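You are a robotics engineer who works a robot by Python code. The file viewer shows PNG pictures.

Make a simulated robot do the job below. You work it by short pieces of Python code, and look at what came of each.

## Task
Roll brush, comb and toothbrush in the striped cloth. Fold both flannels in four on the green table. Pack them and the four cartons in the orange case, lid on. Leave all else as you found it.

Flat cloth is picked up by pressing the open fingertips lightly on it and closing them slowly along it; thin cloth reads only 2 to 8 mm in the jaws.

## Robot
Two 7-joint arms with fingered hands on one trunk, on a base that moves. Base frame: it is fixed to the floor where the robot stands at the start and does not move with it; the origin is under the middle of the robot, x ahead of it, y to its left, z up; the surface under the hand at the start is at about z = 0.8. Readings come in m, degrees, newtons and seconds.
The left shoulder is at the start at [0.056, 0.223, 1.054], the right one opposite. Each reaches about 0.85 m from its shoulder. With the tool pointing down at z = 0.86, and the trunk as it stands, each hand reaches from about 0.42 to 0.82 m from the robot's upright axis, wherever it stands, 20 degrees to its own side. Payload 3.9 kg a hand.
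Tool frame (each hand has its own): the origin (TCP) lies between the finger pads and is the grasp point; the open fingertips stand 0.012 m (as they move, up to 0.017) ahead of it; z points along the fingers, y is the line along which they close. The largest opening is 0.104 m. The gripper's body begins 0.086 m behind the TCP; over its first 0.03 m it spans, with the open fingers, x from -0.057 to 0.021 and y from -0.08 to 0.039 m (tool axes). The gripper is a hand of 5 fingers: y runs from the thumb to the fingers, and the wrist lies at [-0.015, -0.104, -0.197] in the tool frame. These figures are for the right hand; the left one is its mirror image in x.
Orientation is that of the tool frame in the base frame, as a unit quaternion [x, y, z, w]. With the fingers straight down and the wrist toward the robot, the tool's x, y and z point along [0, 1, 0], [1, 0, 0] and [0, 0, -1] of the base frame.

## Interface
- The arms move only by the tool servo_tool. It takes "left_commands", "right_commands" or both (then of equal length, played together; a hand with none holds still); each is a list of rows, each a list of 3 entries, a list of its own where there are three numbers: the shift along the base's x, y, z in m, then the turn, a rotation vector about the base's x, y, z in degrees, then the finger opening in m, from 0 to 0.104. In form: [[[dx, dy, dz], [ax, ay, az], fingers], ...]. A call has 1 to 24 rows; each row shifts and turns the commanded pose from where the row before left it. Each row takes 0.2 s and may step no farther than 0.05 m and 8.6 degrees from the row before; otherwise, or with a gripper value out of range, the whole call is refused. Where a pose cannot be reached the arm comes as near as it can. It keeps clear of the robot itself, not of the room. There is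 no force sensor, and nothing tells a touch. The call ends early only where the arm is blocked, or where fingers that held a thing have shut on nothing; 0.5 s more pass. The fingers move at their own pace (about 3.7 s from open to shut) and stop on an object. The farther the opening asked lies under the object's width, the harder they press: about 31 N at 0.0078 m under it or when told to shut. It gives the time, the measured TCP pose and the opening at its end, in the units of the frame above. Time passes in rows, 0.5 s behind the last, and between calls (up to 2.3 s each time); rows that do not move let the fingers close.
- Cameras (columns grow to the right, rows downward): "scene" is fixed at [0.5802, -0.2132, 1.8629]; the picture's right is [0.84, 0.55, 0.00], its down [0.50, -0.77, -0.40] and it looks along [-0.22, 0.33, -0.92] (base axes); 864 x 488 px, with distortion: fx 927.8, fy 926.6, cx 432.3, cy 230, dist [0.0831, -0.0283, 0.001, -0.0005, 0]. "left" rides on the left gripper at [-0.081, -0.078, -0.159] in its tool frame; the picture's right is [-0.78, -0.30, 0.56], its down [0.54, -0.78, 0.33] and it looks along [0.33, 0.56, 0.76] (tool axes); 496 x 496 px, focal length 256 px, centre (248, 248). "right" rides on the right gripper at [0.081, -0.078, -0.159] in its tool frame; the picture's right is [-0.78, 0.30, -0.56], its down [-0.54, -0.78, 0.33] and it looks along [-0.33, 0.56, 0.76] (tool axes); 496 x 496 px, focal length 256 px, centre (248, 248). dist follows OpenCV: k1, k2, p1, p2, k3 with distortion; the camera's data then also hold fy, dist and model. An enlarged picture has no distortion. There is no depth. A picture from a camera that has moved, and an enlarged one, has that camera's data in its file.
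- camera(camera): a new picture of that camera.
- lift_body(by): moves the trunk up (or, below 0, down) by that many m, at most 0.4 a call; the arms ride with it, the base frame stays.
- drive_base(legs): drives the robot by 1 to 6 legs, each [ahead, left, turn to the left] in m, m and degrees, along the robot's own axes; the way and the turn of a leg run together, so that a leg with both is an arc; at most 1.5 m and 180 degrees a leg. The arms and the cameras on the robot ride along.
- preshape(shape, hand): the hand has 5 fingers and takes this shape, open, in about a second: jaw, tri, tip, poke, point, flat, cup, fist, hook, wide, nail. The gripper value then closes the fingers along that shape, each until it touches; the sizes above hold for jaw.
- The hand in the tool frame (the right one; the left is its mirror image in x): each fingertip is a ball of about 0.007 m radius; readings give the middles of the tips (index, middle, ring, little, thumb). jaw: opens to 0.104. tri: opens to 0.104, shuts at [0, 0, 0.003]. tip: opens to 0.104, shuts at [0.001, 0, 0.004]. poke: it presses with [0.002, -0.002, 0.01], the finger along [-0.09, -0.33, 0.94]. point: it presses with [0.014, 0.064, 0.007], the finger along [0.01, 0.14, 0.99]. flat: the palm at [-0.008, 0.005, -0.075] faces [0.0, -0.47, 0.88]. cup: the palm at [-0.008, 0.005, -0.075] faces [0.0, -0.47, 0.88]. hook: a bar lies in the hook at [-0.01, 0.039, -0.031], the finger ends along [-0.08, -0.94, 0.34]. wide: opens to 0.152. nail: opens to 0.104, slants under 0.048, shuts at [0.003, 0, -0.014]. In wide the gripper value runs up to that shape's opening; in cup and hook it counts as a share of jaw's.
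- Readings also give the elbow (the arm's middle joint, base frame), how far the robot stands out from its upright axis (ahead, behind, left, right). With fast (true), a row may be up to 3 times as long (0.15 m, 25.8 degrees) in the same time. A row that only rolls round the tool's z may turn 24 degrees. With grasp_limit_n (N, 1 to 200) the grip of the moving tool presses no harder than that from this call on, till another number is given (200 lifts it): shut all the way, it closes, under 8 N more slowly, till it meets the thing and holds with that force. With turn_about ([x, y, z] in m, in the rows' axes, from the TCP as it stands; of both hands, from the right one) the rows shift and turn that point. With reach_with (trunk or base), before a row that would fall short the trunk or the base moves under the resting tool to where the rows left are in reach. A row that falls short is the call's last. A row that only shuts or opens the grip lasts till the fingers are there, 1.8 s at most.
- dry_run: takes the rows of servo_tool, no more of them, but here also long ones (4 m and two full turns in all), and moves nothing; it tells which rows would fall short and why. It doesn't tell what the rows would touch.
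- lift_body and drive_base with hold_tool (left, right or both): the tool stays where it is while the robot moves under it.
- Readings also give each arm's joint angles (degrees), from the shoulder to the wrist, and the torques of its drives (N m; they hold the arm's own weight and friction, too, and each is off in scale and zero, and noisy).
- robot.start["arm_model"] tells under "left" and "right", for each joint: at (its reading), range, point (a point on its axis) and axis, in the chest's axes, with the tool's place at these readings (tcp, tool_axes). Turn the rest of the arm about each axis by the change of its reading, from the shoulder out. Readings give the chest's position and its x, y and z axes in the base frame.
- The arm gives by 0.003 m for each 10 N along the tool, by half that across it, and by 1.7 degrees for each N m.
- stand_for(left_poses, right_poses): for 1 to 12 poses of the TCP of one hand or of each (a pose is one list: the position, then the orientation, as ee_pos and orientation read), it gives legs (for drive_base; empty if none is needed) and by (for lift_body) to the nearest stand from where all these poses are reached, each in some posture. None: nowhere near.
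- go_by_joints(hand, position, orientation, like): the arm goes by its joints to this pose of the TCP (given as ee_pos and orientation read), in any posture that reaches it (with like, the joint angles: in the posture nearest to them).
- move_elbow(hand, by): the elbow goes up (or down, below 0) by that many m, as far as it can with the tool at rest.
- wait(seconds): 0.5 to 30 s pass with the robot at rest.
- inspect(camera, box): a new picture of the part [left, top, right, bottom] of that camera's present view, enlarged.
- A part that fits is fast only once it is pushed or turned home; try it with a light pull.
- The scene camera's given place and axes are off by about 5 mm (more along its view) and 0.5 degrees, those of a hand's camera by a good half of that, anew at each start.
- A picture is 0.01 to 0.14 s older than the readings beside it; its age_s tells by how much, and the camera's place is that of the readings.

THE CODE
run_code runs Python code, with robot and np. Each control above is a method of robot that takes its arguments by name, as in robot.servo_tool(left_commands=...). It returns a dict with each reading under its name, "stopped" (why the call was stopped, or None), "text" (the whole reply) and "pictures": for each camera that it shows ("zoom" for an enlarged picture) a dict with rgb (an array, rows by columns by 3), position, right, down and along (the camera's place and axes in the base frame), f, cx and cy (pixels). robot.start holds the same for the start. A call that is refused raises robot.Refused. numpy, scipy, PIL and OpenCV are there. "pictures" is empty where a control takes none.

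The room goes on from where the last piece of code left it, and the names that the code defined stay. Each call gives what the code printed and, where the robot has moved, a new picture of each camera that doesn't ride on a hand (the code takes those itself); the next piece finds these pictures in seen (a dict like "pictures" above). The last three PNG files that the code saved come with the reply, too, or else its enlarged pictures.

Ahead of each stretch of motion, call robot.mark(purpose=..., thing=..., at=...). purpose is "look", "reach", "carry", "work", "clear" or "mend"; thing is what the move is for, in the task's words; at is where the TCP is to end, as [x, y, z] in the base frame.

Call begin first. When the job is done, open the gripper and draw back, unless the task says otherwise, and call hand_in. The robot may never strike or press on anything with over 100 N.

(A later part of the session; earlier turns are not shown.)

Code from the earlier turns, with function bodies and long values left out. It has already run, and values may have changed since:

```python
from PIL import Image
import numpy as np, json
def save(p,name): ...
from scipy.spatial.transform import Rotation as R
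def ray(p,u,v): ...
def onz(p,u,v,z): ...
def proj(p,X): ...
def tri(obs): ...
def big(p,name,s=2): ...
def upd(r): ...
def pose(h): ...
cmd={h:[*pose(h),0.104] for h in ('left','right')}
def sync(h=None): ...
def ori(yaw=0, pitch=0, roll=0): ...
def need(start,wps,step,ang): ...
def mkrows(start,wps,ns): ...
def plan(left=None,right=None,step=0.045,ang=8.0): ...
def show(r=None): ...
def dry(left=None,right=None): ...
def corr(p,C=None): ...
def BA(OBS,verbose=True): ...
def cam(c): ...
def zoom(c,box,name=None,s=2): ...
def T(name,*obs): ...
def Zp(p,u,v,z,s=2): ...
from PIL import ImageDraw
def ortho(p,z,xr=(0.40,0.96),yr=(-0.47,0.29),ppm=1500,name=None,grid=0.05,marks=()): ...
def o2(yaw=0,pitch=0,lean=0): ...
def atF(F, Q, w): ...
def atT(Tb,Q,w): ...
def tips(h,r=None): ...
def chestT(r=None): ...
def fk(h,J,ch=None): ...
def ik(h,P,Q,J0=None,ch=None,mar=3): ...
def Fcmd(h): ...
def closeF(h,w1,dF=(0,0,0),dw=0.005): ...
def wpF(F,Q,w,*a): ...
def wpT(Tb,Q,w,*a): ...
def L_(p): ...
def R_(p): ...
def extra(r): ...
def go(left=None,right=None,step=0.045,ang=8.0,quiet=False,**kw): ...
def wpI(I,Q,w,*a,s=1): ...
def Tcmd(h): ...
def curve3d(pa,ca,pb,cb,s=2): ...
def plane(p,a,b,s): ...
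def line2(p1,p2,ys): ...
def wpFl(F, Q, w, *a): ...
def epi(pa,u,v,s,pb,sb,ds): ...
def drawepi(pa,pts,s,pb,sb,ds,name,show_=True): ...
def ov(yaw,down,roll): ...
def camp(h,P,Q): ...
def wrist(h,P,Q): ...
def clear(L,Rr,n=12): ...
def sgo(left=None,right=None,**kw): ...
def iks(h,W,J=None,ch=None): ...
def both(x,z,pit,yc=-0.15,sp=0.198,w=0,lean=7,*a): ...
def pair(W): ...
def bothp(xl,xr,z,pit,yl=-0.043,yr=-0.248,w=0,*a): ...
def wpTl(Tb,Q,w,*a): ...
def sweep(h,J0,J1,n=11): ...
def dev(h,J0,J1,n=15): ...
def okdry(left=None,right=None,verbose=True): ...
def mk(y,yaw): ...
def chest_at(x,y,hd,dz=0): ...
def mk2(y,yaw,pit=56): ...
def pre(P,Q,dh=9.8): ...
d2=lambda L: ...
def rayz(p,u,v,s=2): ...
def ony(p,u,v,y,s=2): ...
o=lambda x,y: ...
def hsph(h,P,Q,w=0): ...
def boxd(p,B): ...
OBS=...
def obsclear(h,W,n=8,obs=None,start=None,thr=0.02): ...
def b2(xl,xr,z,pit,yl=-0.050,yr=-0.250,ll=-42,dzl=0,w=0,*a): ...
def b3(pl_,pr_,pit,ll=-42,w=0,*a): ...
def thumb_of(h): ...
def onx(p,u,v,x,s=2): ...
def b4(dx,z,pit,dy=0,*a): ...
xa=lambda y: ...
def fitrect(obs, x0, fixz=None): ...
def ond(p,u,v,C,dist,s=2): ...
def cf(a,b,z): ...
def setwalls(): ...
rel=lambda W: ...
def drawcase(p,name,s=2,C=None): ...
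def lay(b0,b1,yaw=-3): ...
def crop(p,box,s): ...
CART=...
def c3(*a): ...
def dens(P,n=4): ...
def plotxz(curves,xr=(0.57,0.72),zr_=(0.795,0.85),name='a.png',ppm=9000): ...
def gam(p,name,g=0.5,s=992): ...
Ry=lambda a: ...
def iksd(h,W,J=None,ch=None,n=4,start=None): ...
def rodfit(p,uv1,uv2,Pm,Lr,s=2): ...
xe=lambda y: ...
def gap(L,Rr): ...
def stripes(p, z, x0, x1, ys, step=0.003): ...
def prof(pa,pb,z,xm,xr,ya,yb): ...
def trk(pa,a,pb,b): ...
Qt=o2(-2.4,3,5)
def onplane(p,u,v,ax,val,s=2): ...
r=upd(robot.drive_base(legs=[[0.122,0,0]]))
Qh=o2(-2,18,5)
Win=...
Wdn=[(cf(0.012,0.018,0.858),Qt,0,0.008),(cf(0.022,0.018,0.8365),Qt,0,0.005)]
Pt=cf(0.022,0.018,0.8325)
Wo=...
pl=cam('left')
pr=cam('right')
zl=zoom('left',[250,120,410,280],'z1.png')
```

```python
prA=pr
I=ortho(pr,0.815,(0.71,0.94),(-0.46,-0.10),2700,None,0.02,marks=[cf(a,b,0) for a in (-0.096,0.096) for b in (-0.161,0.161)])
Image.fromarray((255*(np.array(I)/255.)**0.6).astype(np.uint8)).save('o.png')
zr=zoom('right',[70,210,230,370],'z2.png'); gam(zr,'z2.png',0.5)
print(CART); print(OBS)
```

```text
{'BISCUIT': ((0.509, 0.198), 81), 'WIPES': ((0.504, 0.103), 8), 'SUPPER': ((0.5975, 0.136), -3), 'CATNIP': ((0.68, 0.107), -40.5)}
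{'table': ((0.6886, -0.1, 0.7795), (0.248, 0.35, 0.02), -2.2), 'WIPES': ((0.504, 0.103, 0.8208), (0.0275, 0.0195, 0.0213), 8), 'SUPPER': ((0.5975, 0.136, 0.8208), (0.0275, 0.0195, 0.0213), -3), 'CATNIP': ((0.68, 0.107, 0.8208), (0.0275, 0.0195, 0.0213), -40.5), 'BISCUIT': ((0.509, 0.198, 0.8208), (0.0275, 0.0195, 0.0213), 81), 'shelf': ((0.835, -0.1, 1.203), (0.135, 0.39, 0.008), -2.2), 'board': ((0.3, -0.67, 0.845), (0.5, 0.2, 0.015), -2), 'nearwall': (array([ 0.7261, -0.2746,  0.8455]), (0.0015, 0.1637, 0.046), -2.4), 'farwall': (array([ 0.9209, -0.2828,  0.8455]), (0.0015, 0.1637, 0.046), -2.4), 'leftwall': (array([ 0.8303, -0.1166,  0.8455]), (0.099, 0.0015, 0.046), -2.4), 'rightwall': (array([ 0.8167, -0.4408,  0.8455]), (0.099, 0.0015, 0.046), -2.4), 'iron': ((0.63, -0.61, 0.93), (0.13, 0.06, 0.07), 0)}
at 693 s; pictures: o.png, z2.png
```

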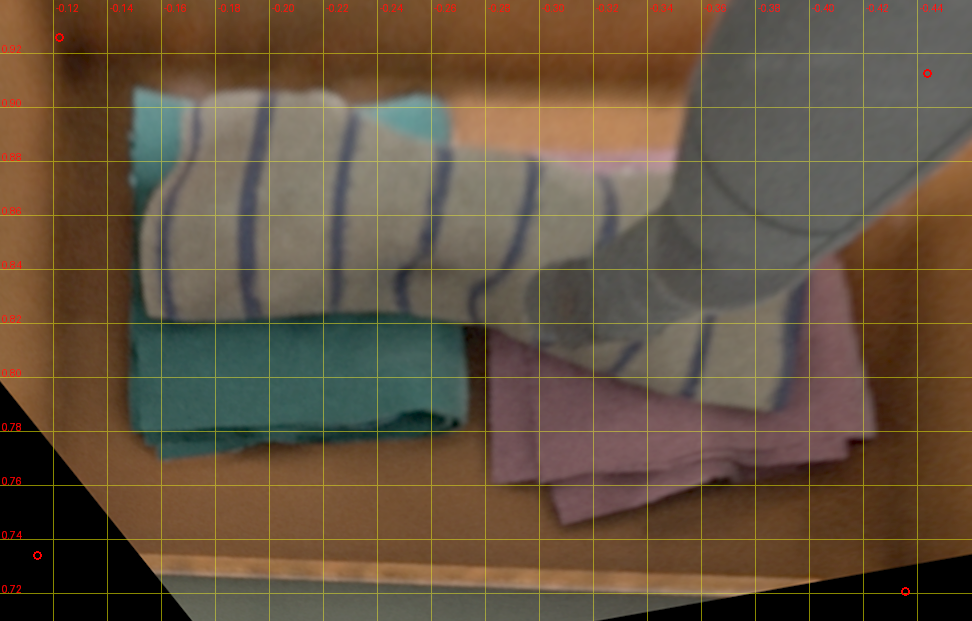

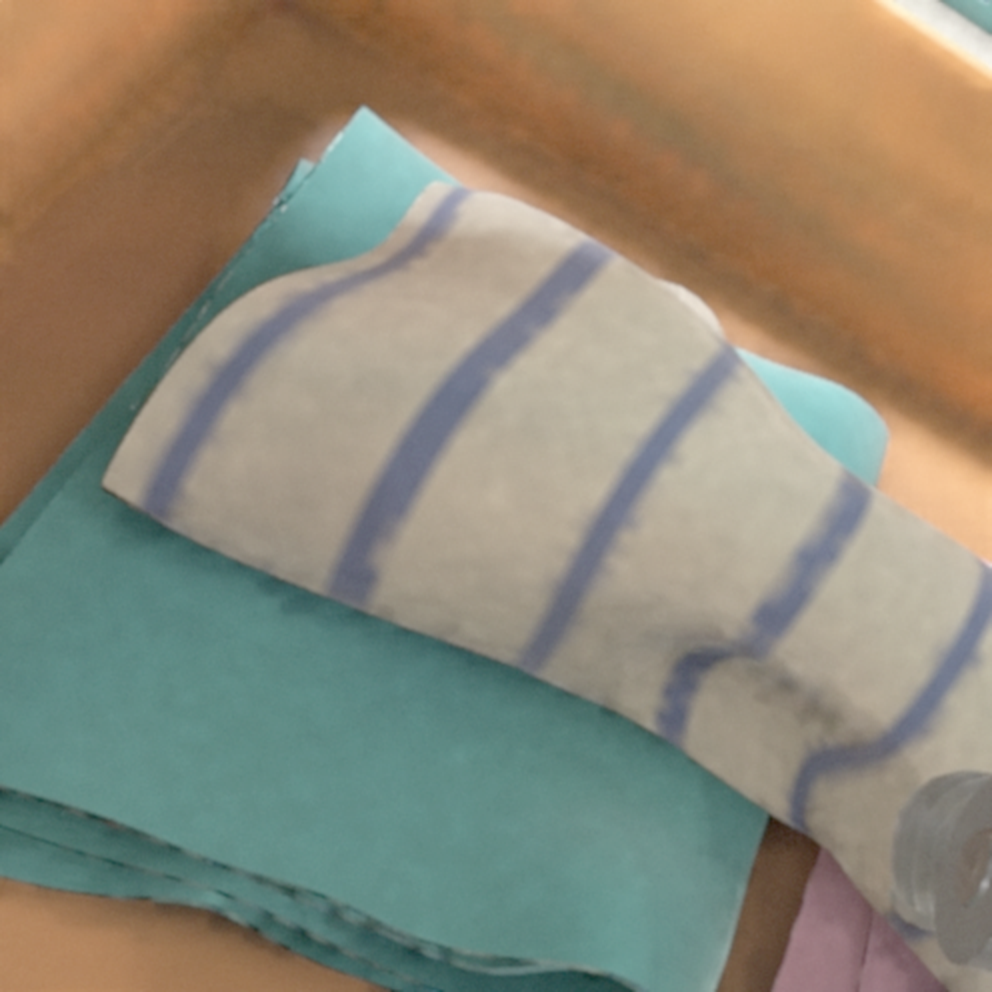

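```python
drawcase(prA,'dc.png')
CY=87.6
PLAN={'BISCUIT':dict(yaw=81,pitch=8,wd=0.055,at=(-0.0725,0.100),fl=0.802),
      'SUPPER':dict(yaw=87,pitch=0,wd=0.039,at=(-0.064,0.027),fl=0.808),
      'CATNIP':dict(yaw=49.5,pitch=0,wd=0.039,at=(-0.064,-0.038),fl=0.806),
      'WIPES':dict(yaw=98,pitch=-6,wd=0.039,at=(-0.064,-0.102),fl=0.807)}
LEAN=8; ZG=0.8345
def cpaths(nm):
    p=PLAN[nm]; (cx,cy),_=CART[nm]; Qp=o2(p['yaw'],p['pitch'],LEAN); Qc=o2(CY,p['pitch'],LEAN)
    off=0.0 if p['wd']>0.05 else 0.005      # TCP toward the index side of the carton's middle
    ex_=lambda Q:(lambda v:v/np.linalg.norm(v))(Q.apply([1,0,0])*[1,1,0])
    G=np.array([cx,cy,ZG])+off*ex_(Qp); Pp=cf(*p['at'],ZG+p['fl']-0.7995)+off*ex_(Qc)
    return G,Qp,Pp,Qc,p['wd']
ob=dict(OBS)
for nm in PLAN:
    G,Qp,Pp,Qc,wd=cpaths(nm); ob.pop(nm)
    print(nm,G.round(4),Pp.round(4))
    obsclear('right',[(G,Qp,wd+0.016)],obs=ob,start=(G+[0,0,0.06],Qp,wd+0.016),thr=0.02)
    obsclear('right',[(Pp,Qc,wd),(Pp,Qc,wd+0.006),(Pp+[0,0,0.1],Qc,wd+0.006)],obs=ob,start=(Pp+[0,0,0.10],Qc,wd),thr=0.03)
    a,b=PLAN[nm]['at']; ob[nm+'_in']=(cf(a,b,PLAN[nm]['fl']+0.0213),(0.0275,0.0195,0.0213),CY if wd>0.05 else CY-90)
G,Qp,Pp,Qc,wd=cpaths('BISCUIT')
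W=[(np.array([0.72,-0.16,0.945]),o2(25,10,6),0.07),(np.array([0.60,0.02,0.93]),o2(55,10,8),0.07),(G+[0.005,-0.02,0.06],Qp,0.07),(G,Qp,0.07),(G+[0.01,-0.01,0.05],Qp,0.07),(np.array([0.66,-0.02,0.94]),o2(85,8,8),0.07),(Pp+[0,0,0.105],Qc,0.07),(Pp,Qc,0.07)]
iksd('right',W);
```

```text
BISCUIT [0.509  0.198  0.8345] [ 0.7553 -0.1757  0.837 ]
right {'table': (0.019, 't_t', np.float64(1.0))}
right {'table': (0.0222, 't_t', np.float64(2.0)), 'nearwall': (0.01, 't_i', np.float64(0.57)), 'leftwall': (0.0056, 'idx', np.float64(2.0))}
SUPPER [0.5925 0.1363 0.8345] [ 0.7557 -0.2488  0.843 ]
right {}
right {'shelf': (0.009, 'wrist', np.float64(3.0)), 'nearwall': (0.0135, 't_i', np.float64(0.57)), 'BISCUIT_in': (0.009, 't_i', np.float64(2.0))}
CATNIP [0.6762 0.1102 0.8345] [ 0.753  -0.3138  0.841 ]
right {}
right {'table': (0.029, 't_m', np.float64(1.0)), 'shelf': (0.011, 'wrist', np.float64(3.0)), 'nearwall': (0.0135, 't_i', np.float64(2.43)), 'SUPPER_in': (0.008, 't_r', np.float64(2.0))}
WIPES [0.499  0.1024 0.8345] [ 0.7503 -0.3776  0.842 ]
right {'table': (0.0189, 't_m', np.float64(1.0))}
right {'table': (0.027, 't_m', np.float64(2.0)), 'shelf': (0.0002, 'wrist', np.float64(3.0)), 'nearwall': (0.0135, 't_i', np.float64(2.43)), 'rightwall': (0.0109, 'thm', np.float64(2.0)), 'CATNIP_in': (0.0075, 't_r', np.float64(2.0))}
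right [ 0.72  -0.16   0.945] [ 73.  49. -73. 111.  54. -55.  43.] 0.0 0.0 elb [ 0.44 -0.5   1.09] wr [ 0.61 -0.25  1.12]
right [0.6  0.02 0.93] [ 73.  30. -79. 116.  57. -53.  35.] 0.0 0.0 elb [ 0.5  -0.41  1.07] wr [ 0.56 -0.12  1.1 ]
right [0.514 0.178 0.895] [ 73.   2. -86.  97.  68. -50.  15.] 0.0 0.0 elb [ 0.53 -0.26  1.05] wr [0.54 0.04 1.07]
right [0.509 0.198 0.834] [ 67.  -1. -90.  90.  63. -45.  13.] 0.0 0.0 elb [ 0.52 -0.24  1.02] wr [0.53 0.06 1.01]
right [0.519 0.188 0.885] [ 72.   1. -87.  94.  68. -49.  13.] 0.0 0.0 elb [ 0.53 -0.25  1.05] wr [0.54 0.05 1.06]
right [ 0.66 -0.02  0.94] [ 74.  26. -71.  87. 102. -64. -30.] 0.0 0.0 elb [ 0.51 -0.39  1.07] wr [ 0.69 -0.15  1.12]
right [ 0.755 -0.176  0.942] [ 77.  29. -65.  57. 112. -83. -62.] 0.0 0.0 elb [ 0.51 -0.41  1.09] wr [ 0.79 -0.31  1.12]
right [ 0.755 -0.176  0.837] [ 69.  26. -66.  49. 111. -77. -73.] 0.0 0.0 elb [ 0.5  -0.39  1.05] wr [ 0.79 -0.31  1.01]
at 693 s; pictures: dc.png
```

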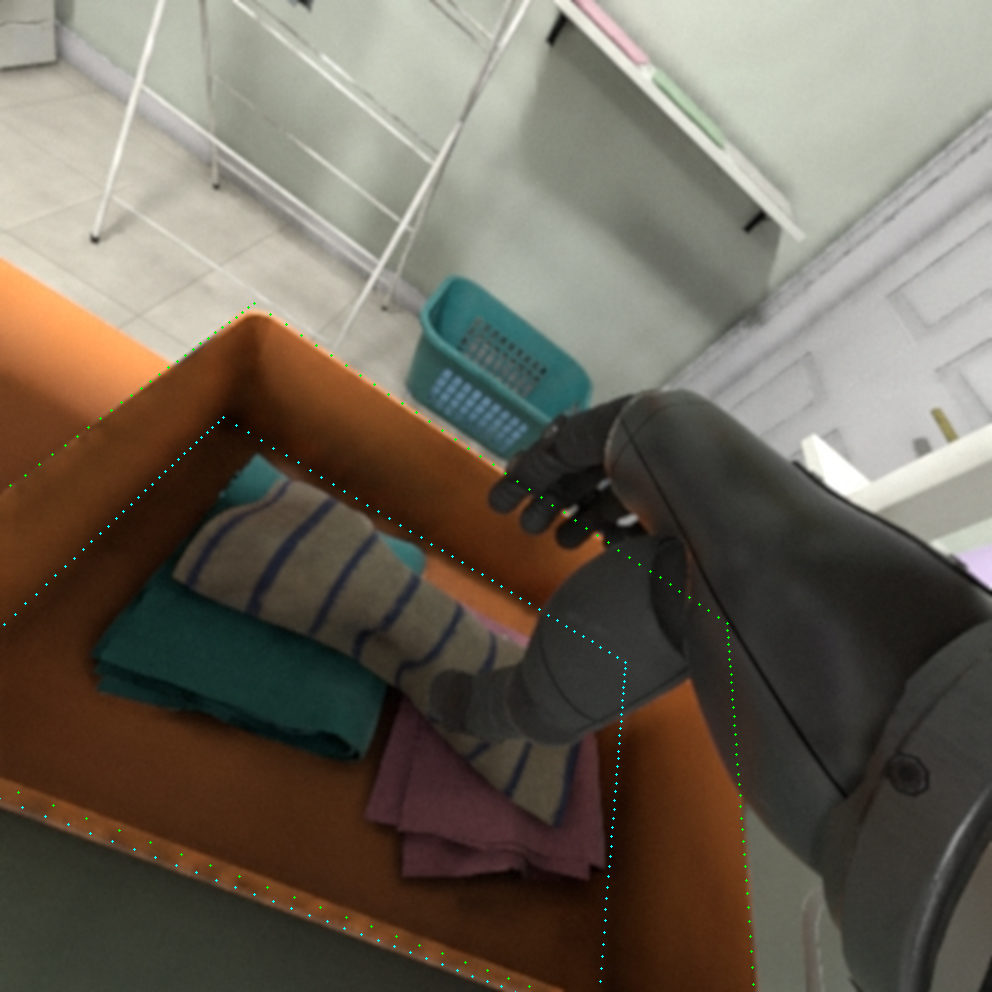

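```python
zr=zoom('right',[40,376,160,496],'z2.png'); gam(zr,'z2.png',0.6); print(corr(zr)['position'])
I=ortho(zr,0.8915,(0.705,0.755),(-0.27,-0.17),9000,None,0.005); Image.fromarray((255*(np.array(I)/255.)**0.6).astype(np.uint8)).save('o.png')
print(cf(-0.099,0.06,0),cf(-0.096,0.06,0))
```

```text
[ 0.7208 -0.1953  1.0778]
[ 0.7271 -0.2146  0.    ] [ 0.7301 -0.2147  0.    ]
at 693 s; pictures: z2.png, o.png
```

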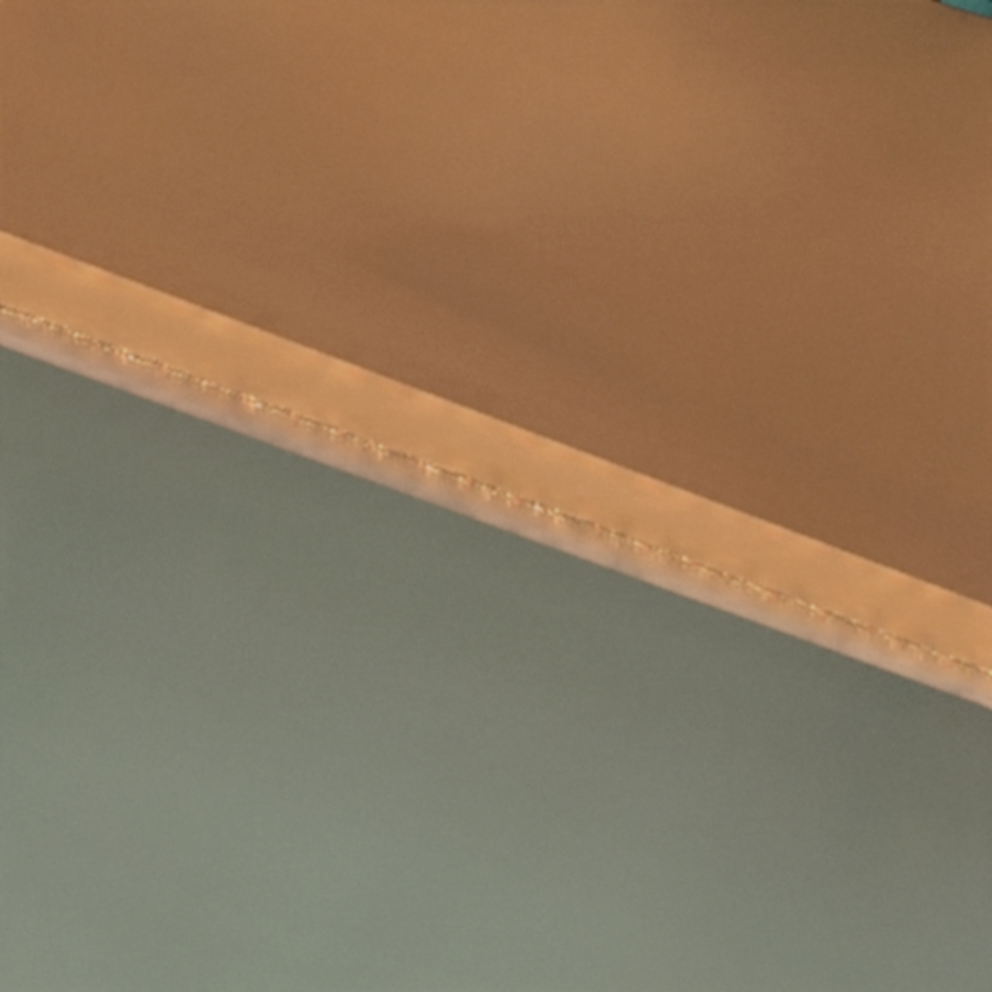

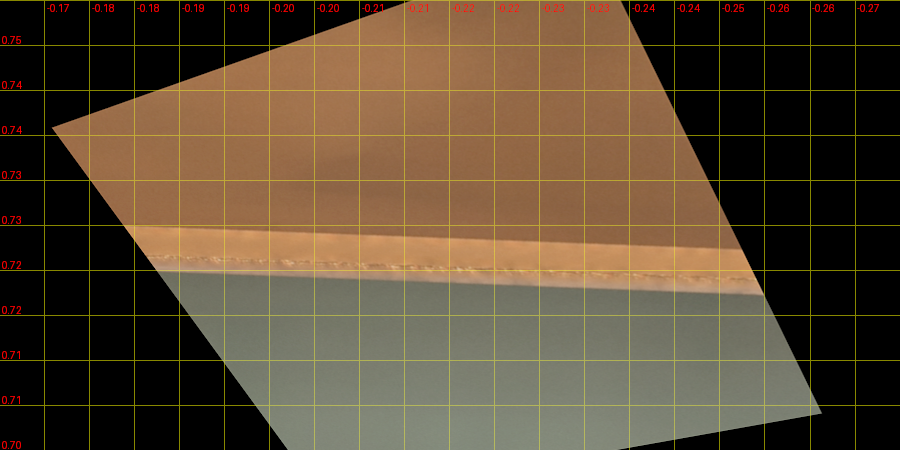

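```python
G,Qp,Pp,Qc,wd=cpaths('BISCUIT'); wo=wd+0.018
Rr=[(np.array([0.73,-0.17,0.945]),o2(22,12,6),wo),(np.array([0.61,0.0,0.935]),o2(52,12,8),wo),(np.array([0.53,0.15,0.91]),o2(75,9,8),wo),(G+[0,-0.003,0.04],Qp,wo,0.03)]
L=[(np.array([0.635,0.17,0.945]),o2(-38,38,-4),0.034),(np.array([0.59,0.31,0.955]),o2(-33,38,-4),0.034),(np.array([0.56,0.39,0.95]),o2(-30,38,-4),0.034),(np.array([0.555,0.40,0.95]),o2(-30,38,-4),0.034)]
assert gap(L,Rr)>0.03
obsclear('left',L,thr=0.04); obsclear('right',Rr,thr=0.03); iks('left',L)
robot.mark(purpose='reach',thing='BISCUIT carton',at=G.round(3).tolist())
sgo(left=L,right=Rr)
pl=cam('left'); pr=cam('right'); gam(pr,'r.png',0.8); gam(pl,'l.png',0.8)
def drawcart(p,name,nms,s=2):
    I=Image.fromarray(p['rgb']).resize((int(p['rgb'].shape[1]*s),int(p['rgb'].shape[0]*s)),Image.LANCZOS); d=ImageDraw.Draw(I); q=corr(p)
    for nm in nms:
        (cx,cy),yw=CART[nm]; Rq=R.from_euler('z',yw,degrees=True)
        cs=[np.array([cx,cy,0.842])+Rq.apply([i*0.0275,j*0.0195,0]) for i,j in ((-1,-1),(-1,1),(1,1),(1,-1),(-1,-1))]
        for k in range(4):
            for u,v in proj(q,np.linspace(cs[k],cs[k+1],12))*s: d.ellipse([u-1.5,v-1.5,u+1.5,v+1.5],fill=(255,0,255))
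    I.save(name)
drawcart(pr,'r.png',CART)
```

```text
least gap (np.float64(0.168), 'tip', 'lit', 4.0) largest TCP distance 0.362
left {}
right {'WIPES': (0.0292, 't_t', np.float64(3.86)), 'BISCUIT': (0.0231, 't_t', np.float64(4.0)), 'nearwall': (0.0289, 't_t', np.float64(0.57))}
left [0.635 0.17  0.945] [ 19.  80. -37. 125.  60.  -4.  13.] 0.0 0.0 elb [0.26 0.5  1.1 ] wr [0.49 0.32 1.03]
left [0.59  0.31  0.955] [ 16. 108. -53. 118.  54.  31.  29.] 0.0 0.0 elb [0.22 0.5  1.25] wr [0.44 0.44 1.04]
left [0.56 0.39 0.95] [ 15. 114. -63. 109.  52.  47.  33.] 0.0 0.0 elb [0.21 0.49 1.28] wr [0.4  0.52 1.04]
left [0.555 0.4   0.95 ] [ 14. 114. -64. 108.  51.  49.  34.] 0.0 0.0 elb [0.21 0.49 1.28] wr [0.39 0.53 1.04]
left [0.5547 0.3999 0.9493] err mm [-0.3 -0.1 -0.7] deg [-0.1 -0.1  0.2] w 0.0344 J [17.5, 113.8, -65.5, 108.9, 50.5, 47.7, 33.7] elb [0.205, 0.489, 1.276]
right [0.5093 0.1954 0.8734] err mm [ 0.3  0.4 -1.1] deg [0.  0.1 0.3] w 0.075 J [72.0, 0.0, -89.2, 94.1, 66.4, -46.4, 15.4] elb [0.53, -0.246, 1.047]
t 697.0 base [0.1985, -0.0418, -0.4] chest [0.1844, -0.0381, 1.1634]
at 697 s; pictures: scene, l.png, r.png
```

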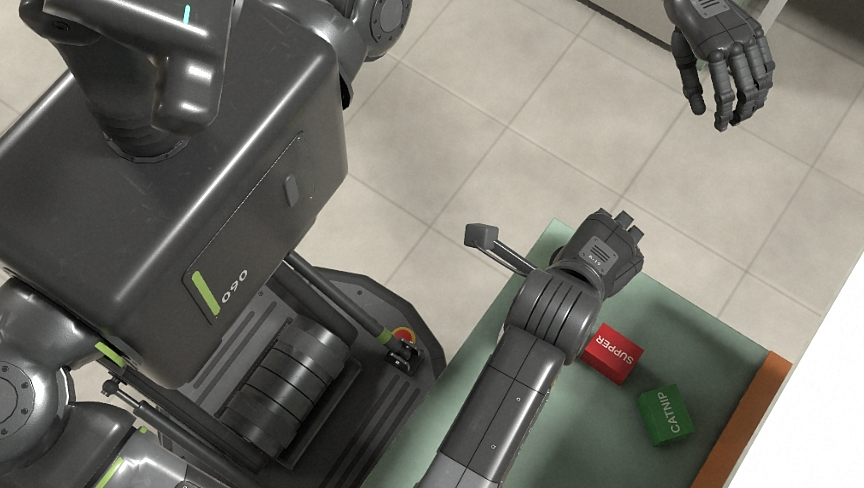

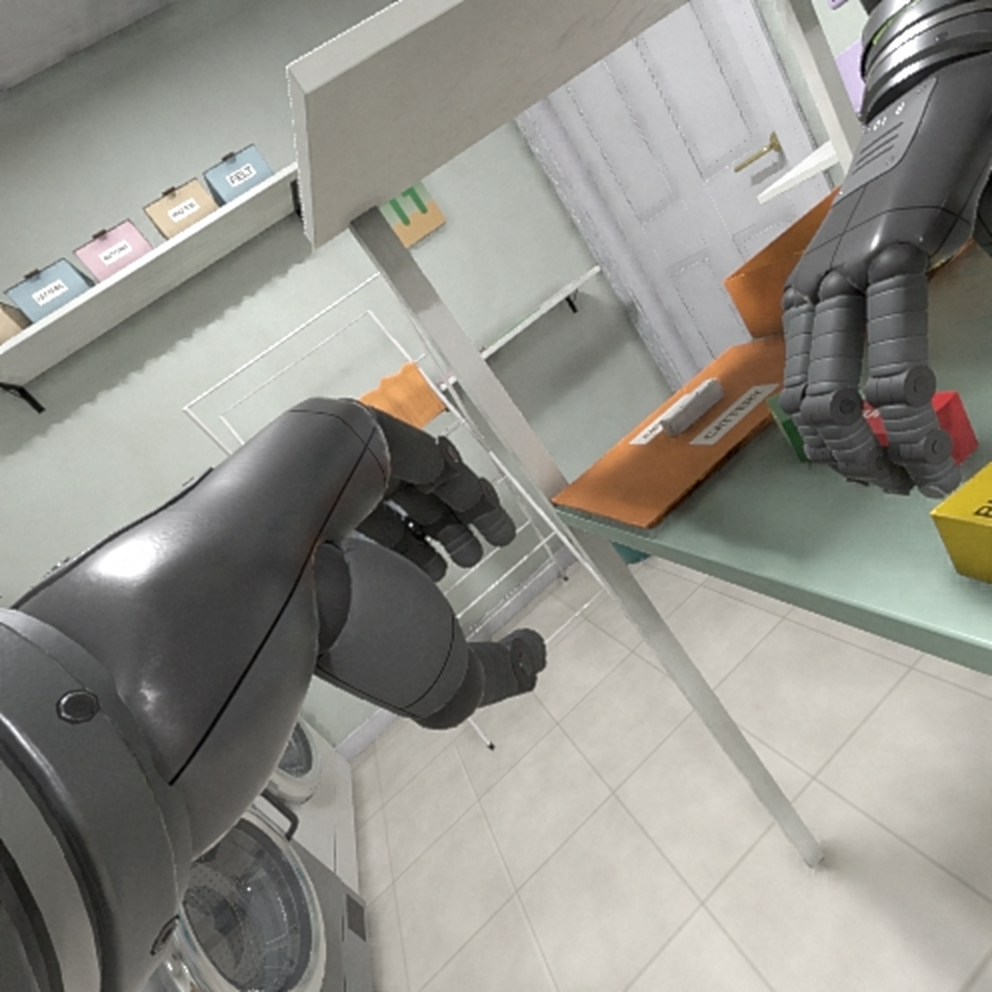

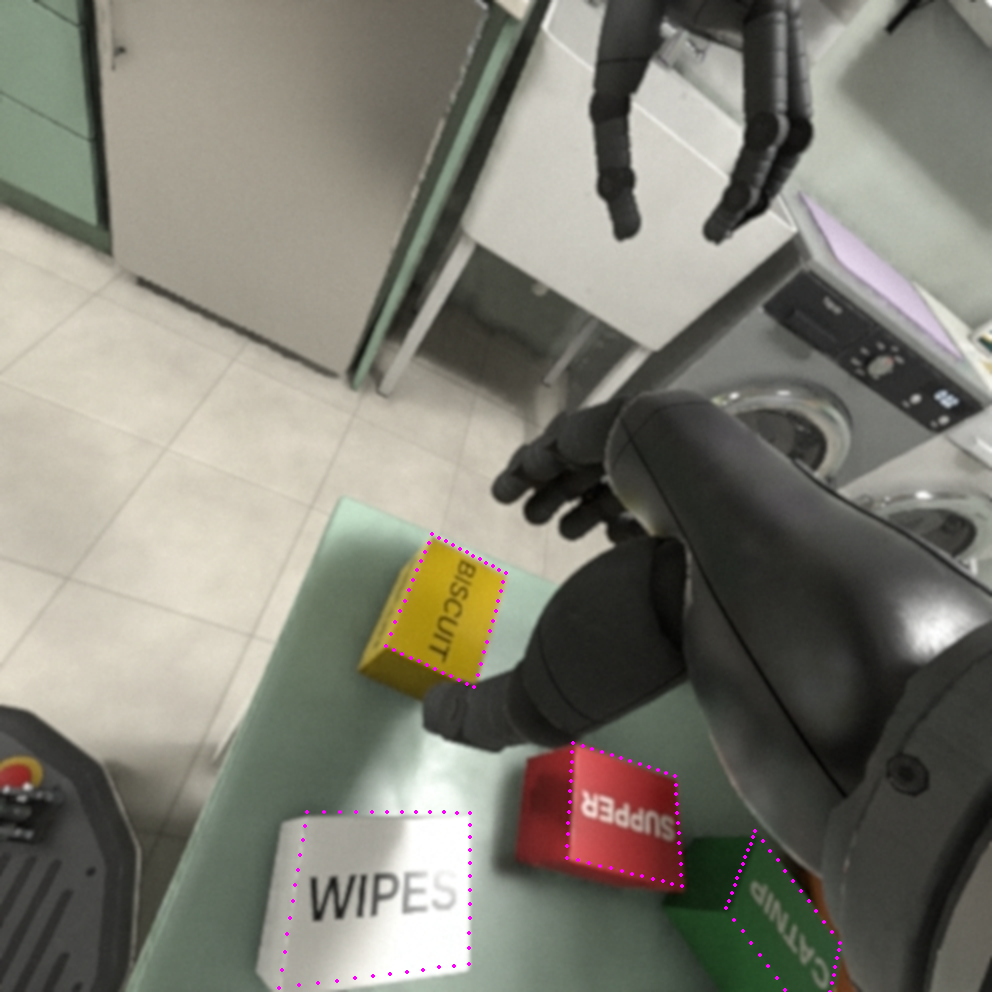

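```python
def pick(nm,lim=6):
    G,Qp,Pp,Qc,wd=cpaths(nm); wo=cmd['right'][2]
    robot.mark(purpose='reach',thing=nm+' carton',at=G.round(3).tolist())
    go(right=[(G+[0,0,0.012],Qp,wo,0.016),(G,Qp,wo,0.008)],quiet=True)
    r=go(right=[(G,Qp,0.0,0.02,1),(G,Qp,0.0,0.02,1)],grasp_limit_n=lim,quiet=True); print('w',r['right_width'])
    robot.mark(purpose='carry',thing=nm+' carton',at=Pp.round(3).tolist())
    go(right=[(G+[0,0,0.012],Qp,0,0.006),(G+[0.006,-0.008,0.055],Qp,0,0.022)],grasp_limit_n=lim); print(tips('right'))
pick('BISCUIT')
pr=cam('right'); gam(pr,'r.png',0.8)
zr=zoom('right',[170,220,330,380],'z2.png'); gam(zr,'z2.png',0.8)
```

```text
w 0.049
left [0.5549 0.4005 0.949 ] err mm [-0.1  0.5 -1. ] deg [-0.2 -0.2  0.1] w 0.0344 J [17.4, 113.6, -65.5, 108.8, 50.5, 47.7, 33.6] elb [0.205, 0.489, 1.276]
right [0.5154 0.1906 0.8884] err mm [ 0.4  0.6 -1.1] deg [0.  0.1 0.3] w 0.0485 J [73.6, 0.9, -88.0, 94.8, 68.5, -47.4, 14.7] elb [0.533, -0.251, 1.056]
t 701.5 base [0.1986, -0.0418, -0.4] chest [0.1842, -0.0377, 1.1641]
[[0.513  0.2218 0.8899]
 [0.531  0.2197 0.8876]
 [0.5466 0.2103 0.8876]
 [0.5616 0.209  0.8996]
 [0.5089 0.1554 0.8803]]
at 702 s; pictures: scene, r.png, z2.png
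```

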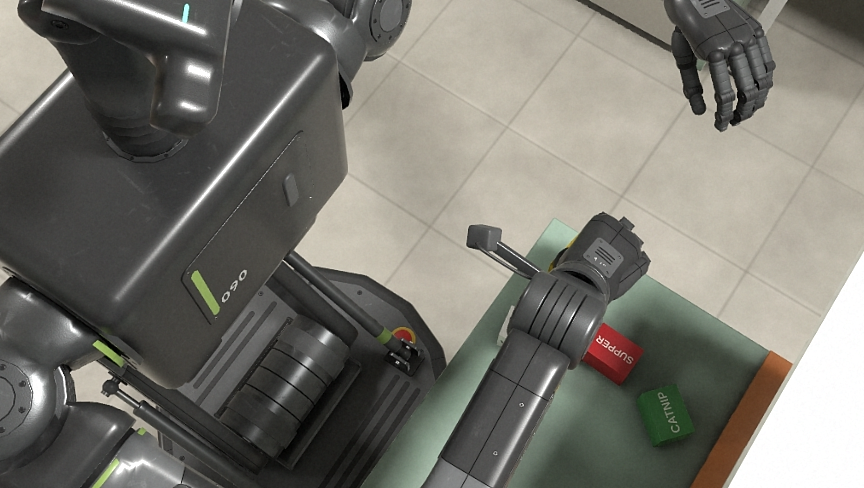

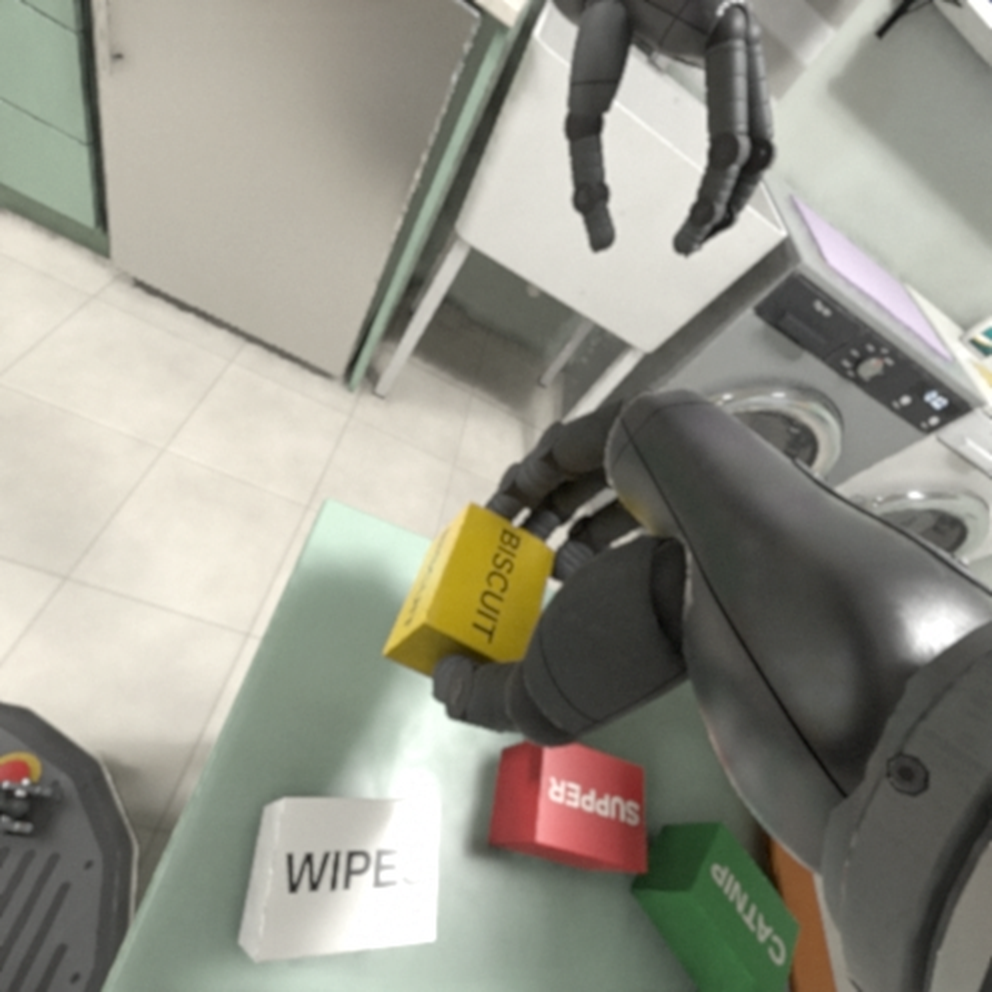

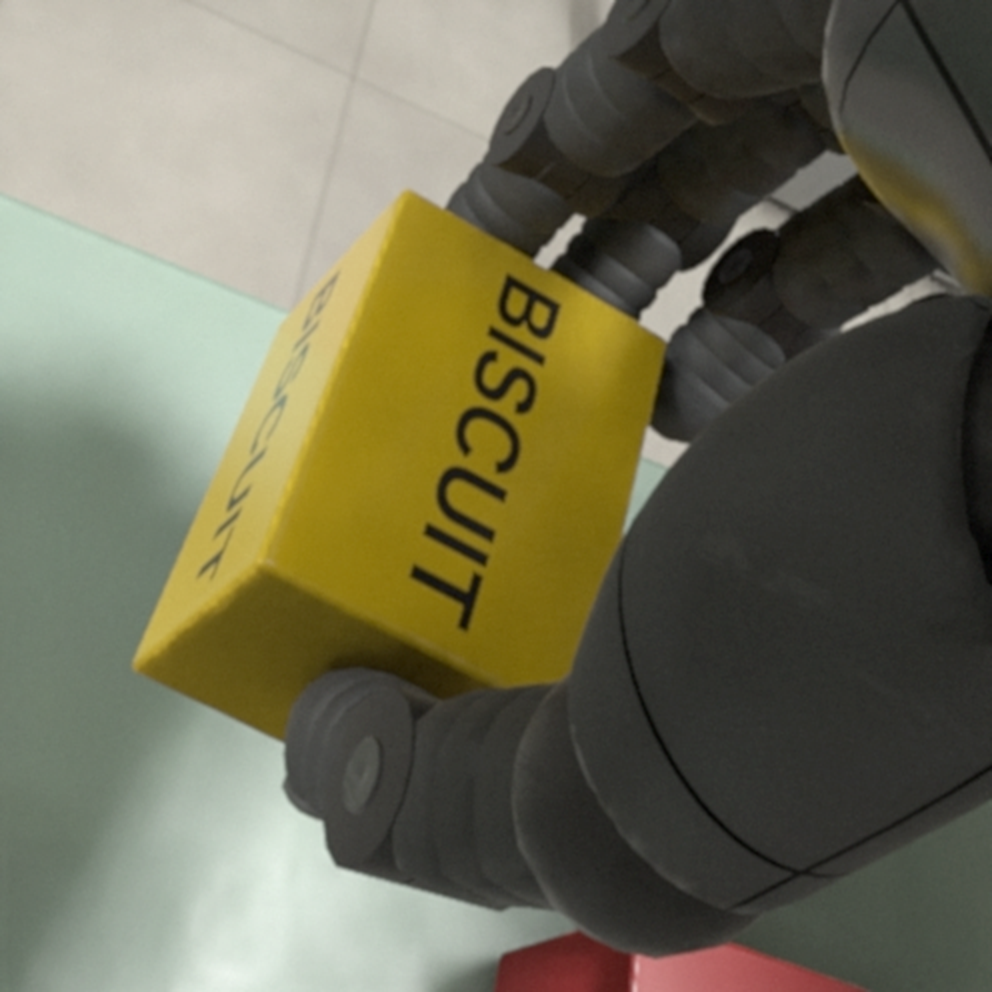

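```python
from scipy.optimize import least_squares
def fitbox(p,obs,c0,yaw0,hs,s=2):
    # obs: ((i,j,k),(u,v)); box axes: i along yaw0 direction
    q=corr(p)
    def f(x):
        Rq=R.from_rotvec(x[3:])*R.from_euler('z',yaw0,degrees=True)
        X=np.array([x[:3]+Rq.apply(np.array(o[0])*hs) for o in obs])
        return np.r_[(proj(q,X)*s-np.array([o[1] for o in obs])).ravel(),(x[:3]-c0)*1500,x[3:]*60]
    r=least_squares(f,np.r_[c0,0,0,0]); x=r.x
    print('centre',x[:3].round(4),'turn deg',np.degrees(x[3:]).round(1),'res px',r.fun[:-6].round(1))
    return x[:3],R.from_rotvec(x[3:])*R.from_euler('z',yaw0,degrees=True)
Ph,Qh_=pose('right')
c0=Ph+[0,0,0.8208-0.8335]
cB,RB=fitbox(zr,[((1,1,1),(408,190)),((1,-1,1),(668,343)),((-1,1,1),(263,562)),((-1,1,-1),(135,667))],c0,81,np.array([0.0275,0.0195,0.0213]))
print('offset from TCP',(cB-Ph).round(4))
```

```text
centre [0.5175 0.1905 0.8712] turn deg [ 0.4 -0.1 -1.8] res px [ 8.1 -0.6 -3.1 -5.1 -2.3  0.3 -2.2  4.1]
offset from TCP [ 0.0021 -0.0001 -0.0172]
at 702 s; pictures: none, as the robot has not moved
```

```python
def carry(nm,dyaw=0.0,dP=(0,0,0),via=None):
    G,Qp,Pp,Qc,wd=cpaths(nm); p=PLAN[nm]; Pp=Pp+dP; yw=CY+dyaw; ph=max(p['pitch']+8,14)
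    mid=via if via is not None else (G+Pp)/2+[-0.015,0,0]; mid=np.array([mid[0],mid[1],0.942])
    top=np.array([Pp[0]+0.003,Pp[1],0.944])
    W=[(mid,o2((p['yaw']+yw)/2,ph-2,LEAN),0,0.04),(top+[-0.02,0.025,0.002],o2(yw,ph,LEAN),0,0.04),(top,o2(yw,ph,LEAN),0,0.02),
       (np.array([Pp[0]+0.002,Pp[1],0.905]),o2(yw,(ph+p['pitch'])/2,LEAN),0,0.016),(np.array([Pp[0]+0.001,Pp[1],0.872]),o2(yw,p['pitch'],LEAN),0,0.014)]
    return W,Pp,o2(yw,p['pitch'],LEAN)
ob=dict(OBS); ob.pop('BISCUIT')
W,Pp,Qc=carry('BISCUIT',1.5)
obsclear('right',[(w[0],w[1],0.053) for w in W],obs=ob,thr=0.035); iksd('right',W)
sgo(right=W,grasp_limit_n=6)
pr=cam('right'); gam(pr,'r.png',0.6)
```

```text
right {'nearwall': (0.0101, 't_i', np.float64(5.0)), 'leftwall': (0.0183, 't_r', np.float64(5.0))}
right [0.617 0.011 0.942] [ 72.  28. -73.  98. 100. -54. -26.] 0.0 0.0 elb [ 0.5  -0.4   1.06] wr [ 0.65 -0.14  1.1 ]
right [ 0.738 -0.151  0.946] [ 73.  31. -63.  62. 118. -80. -64.] 0.0 0.0 elb [ 0.5  -0.42  1.08] wr [ 0.78 -0.31  1.1 ]
right [ 0.758 -0.176  0.944] [ 75.  29. -62.  52. 119. -84. -70.] 0.0 0.0 elb [ 0.51 -0.41  1.08] wr [ 0.8  -0.33  1.1 ]
right [ 0.757 -0.176  0.905] [ 73.  28. -65.  51. 116. -82. -71.] 0.0 0.0 elb [ 0.51 -0.4   1.07] wr [ 0.8  -0.32  1.07]
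right [ 0.756 -0.176  0.872] [ 72.  26. -67.  50. 113. -80. -72.] 0.0 0.0 elb [ 0.51 -0.39  1.07] wr [ 0.8  -0.31  1.05]
left [0.5557 0.4005 0.9491] err mm [ 0.7  0.5 -0.9] deg [-0.2 -0.2  0.1] w 0.0344 J [17.4, 113.6, -65.4, 108.5, 50.3, 48.0, 33.9] elb [0.206, 0.489, 1.275]
right [ 0.7573 -0.1752  0.8709] err mm [ 1.   0.5 -1.1] deg [-0.5 -0.   0.1] w 0.0479 J [72.9, 26.7, -68.5, 50.7, 113.4, -79.8, -71.3] elb [0.509, -0.396, 1.067]
t 706.0 base [0.1986, -0.0418, -0.4] chest [0.1851, -0.0393, 1.1634]
at 706 s; pictures: scene, r.png
```

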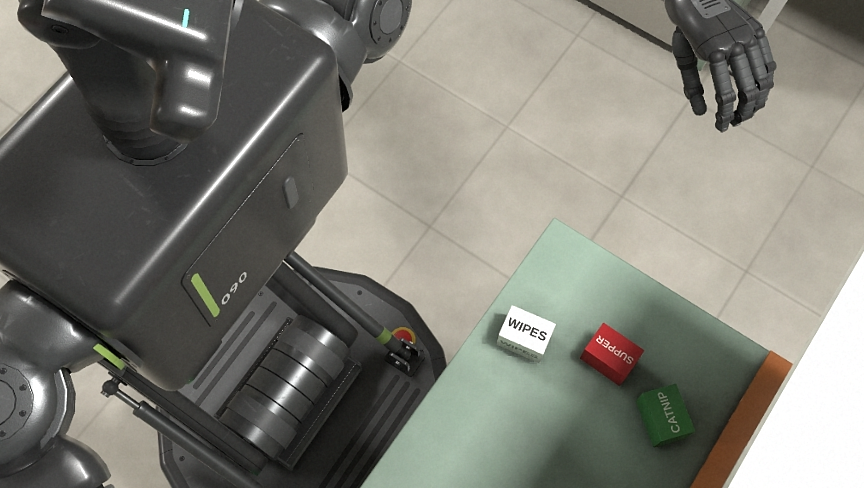

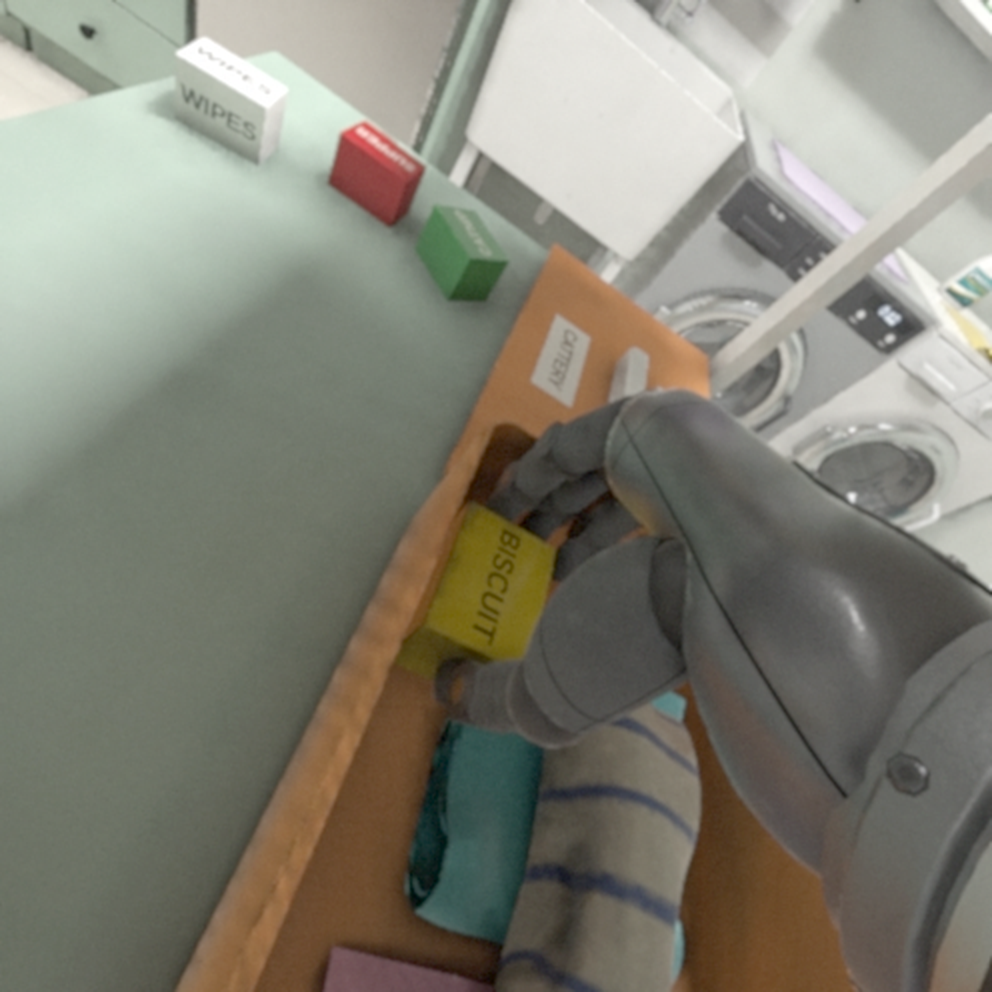

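```python
def setdown(nm,Pp,Qc,wd,dz=0.0):
    Pp=Pp+[0,0,dz]
    r=go(right=[(Pp+[0,0,0.01],Qc,0,0.012),(Pp,Qc,0,0.005)],quiet=True); print('down',(pose('right')[0]-Pp).round(4),r['right_width'])
    return Pp
def leave(nm,Pp,Qc,wd,nxt):
    yw=Qc.as_euler('ZYX',degrees=True); p=PLAN[nm]; wo=wd+0.005; ph=max(p['pitch']+8,14)
    robot.mark(purpose='clear',thing=nm+' carton',at=(Pp+[0,0,0.09]).round(3).tolist())
    W=[(Pp,Qc,wo,0.02,3),(Pp+[0.001,0,0.022],Qc,wo,0.01),(np.array([Pp[0]+0.003,Pp[1],0.89]),o2(CY,p['pitch']+4,LEAN),wo,0.02),(np.array([Pp[0]+0.002,Pp[1]+0.005,0.925]),o2(CY,ph-2,LEAN),wo,0.025)]
    go(right=W,quiet=True)
    pic=cam('right')
    if nxt:
        G,Qp,_,_,w2=cpaths(nxt); q=PLAN[nxt]; wo=w2+0.018
        mid=(G+Pp)/2+[-0.015,0,0]
        W=[(np.array([mid[0],mid[1],0.93]),o2((q['yaw']+CY)/2,10,LEAN),wo),(G+[0.008,-0.03,0.07],o2(q['yaw']+(CY-q['yaw'])*0.1,q['pitch']+3,LEAN),wo),(G+[0,-0.002,0.036],Qp,wo,0.025)]
        obsclear('right',W,obs=ob,thr=0.015)
        robot.mark(purpose='reach',thing=nxt+' carton',at=G.round(3).tolist())
        sgo(right=W)
    return pic
Pp=setdown('BISCUIT',Pp+[-0.002,0,0],Qc,0.055)
pic=leave('BISCUIT',Pp,Qc,0.055,'SUPPER'); gam(pic,'a.png',0.6)
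pr=cam('right'); drawcart(pr,'r.png',['SUPPER','WIPES','CATNIP'])
```

```text
down [0.0008 0.0004 0.0004] 0.0483
right {}
left [0.5554 0.4003 0.9493] err mm [ 0.4  0.3 -0.7] deg [-0.1 -0.1  0.2] w 0.0344 J [17.5, 113.8, -65.4, 108.8, 50.5, 47.7, 33.8] elb [0.205, 0.489, 1.276]
right [0.593  0.1348 0.869 ] err mm [ 0.5  0.5 -1.5] deg [-0.2  0.2  0.1] w 0.0572 J [76.5, 3.0, -86.6, 79.7, 89.6, -54.9, -13.6] elb [0.539, -0.263, 1.071]
t 713.5 base [0.1985, -0.0418, -0.4] chest [0.1847, -0.038, 1.1633]
at 713 s; pictures: scene, a.png, r.png
```

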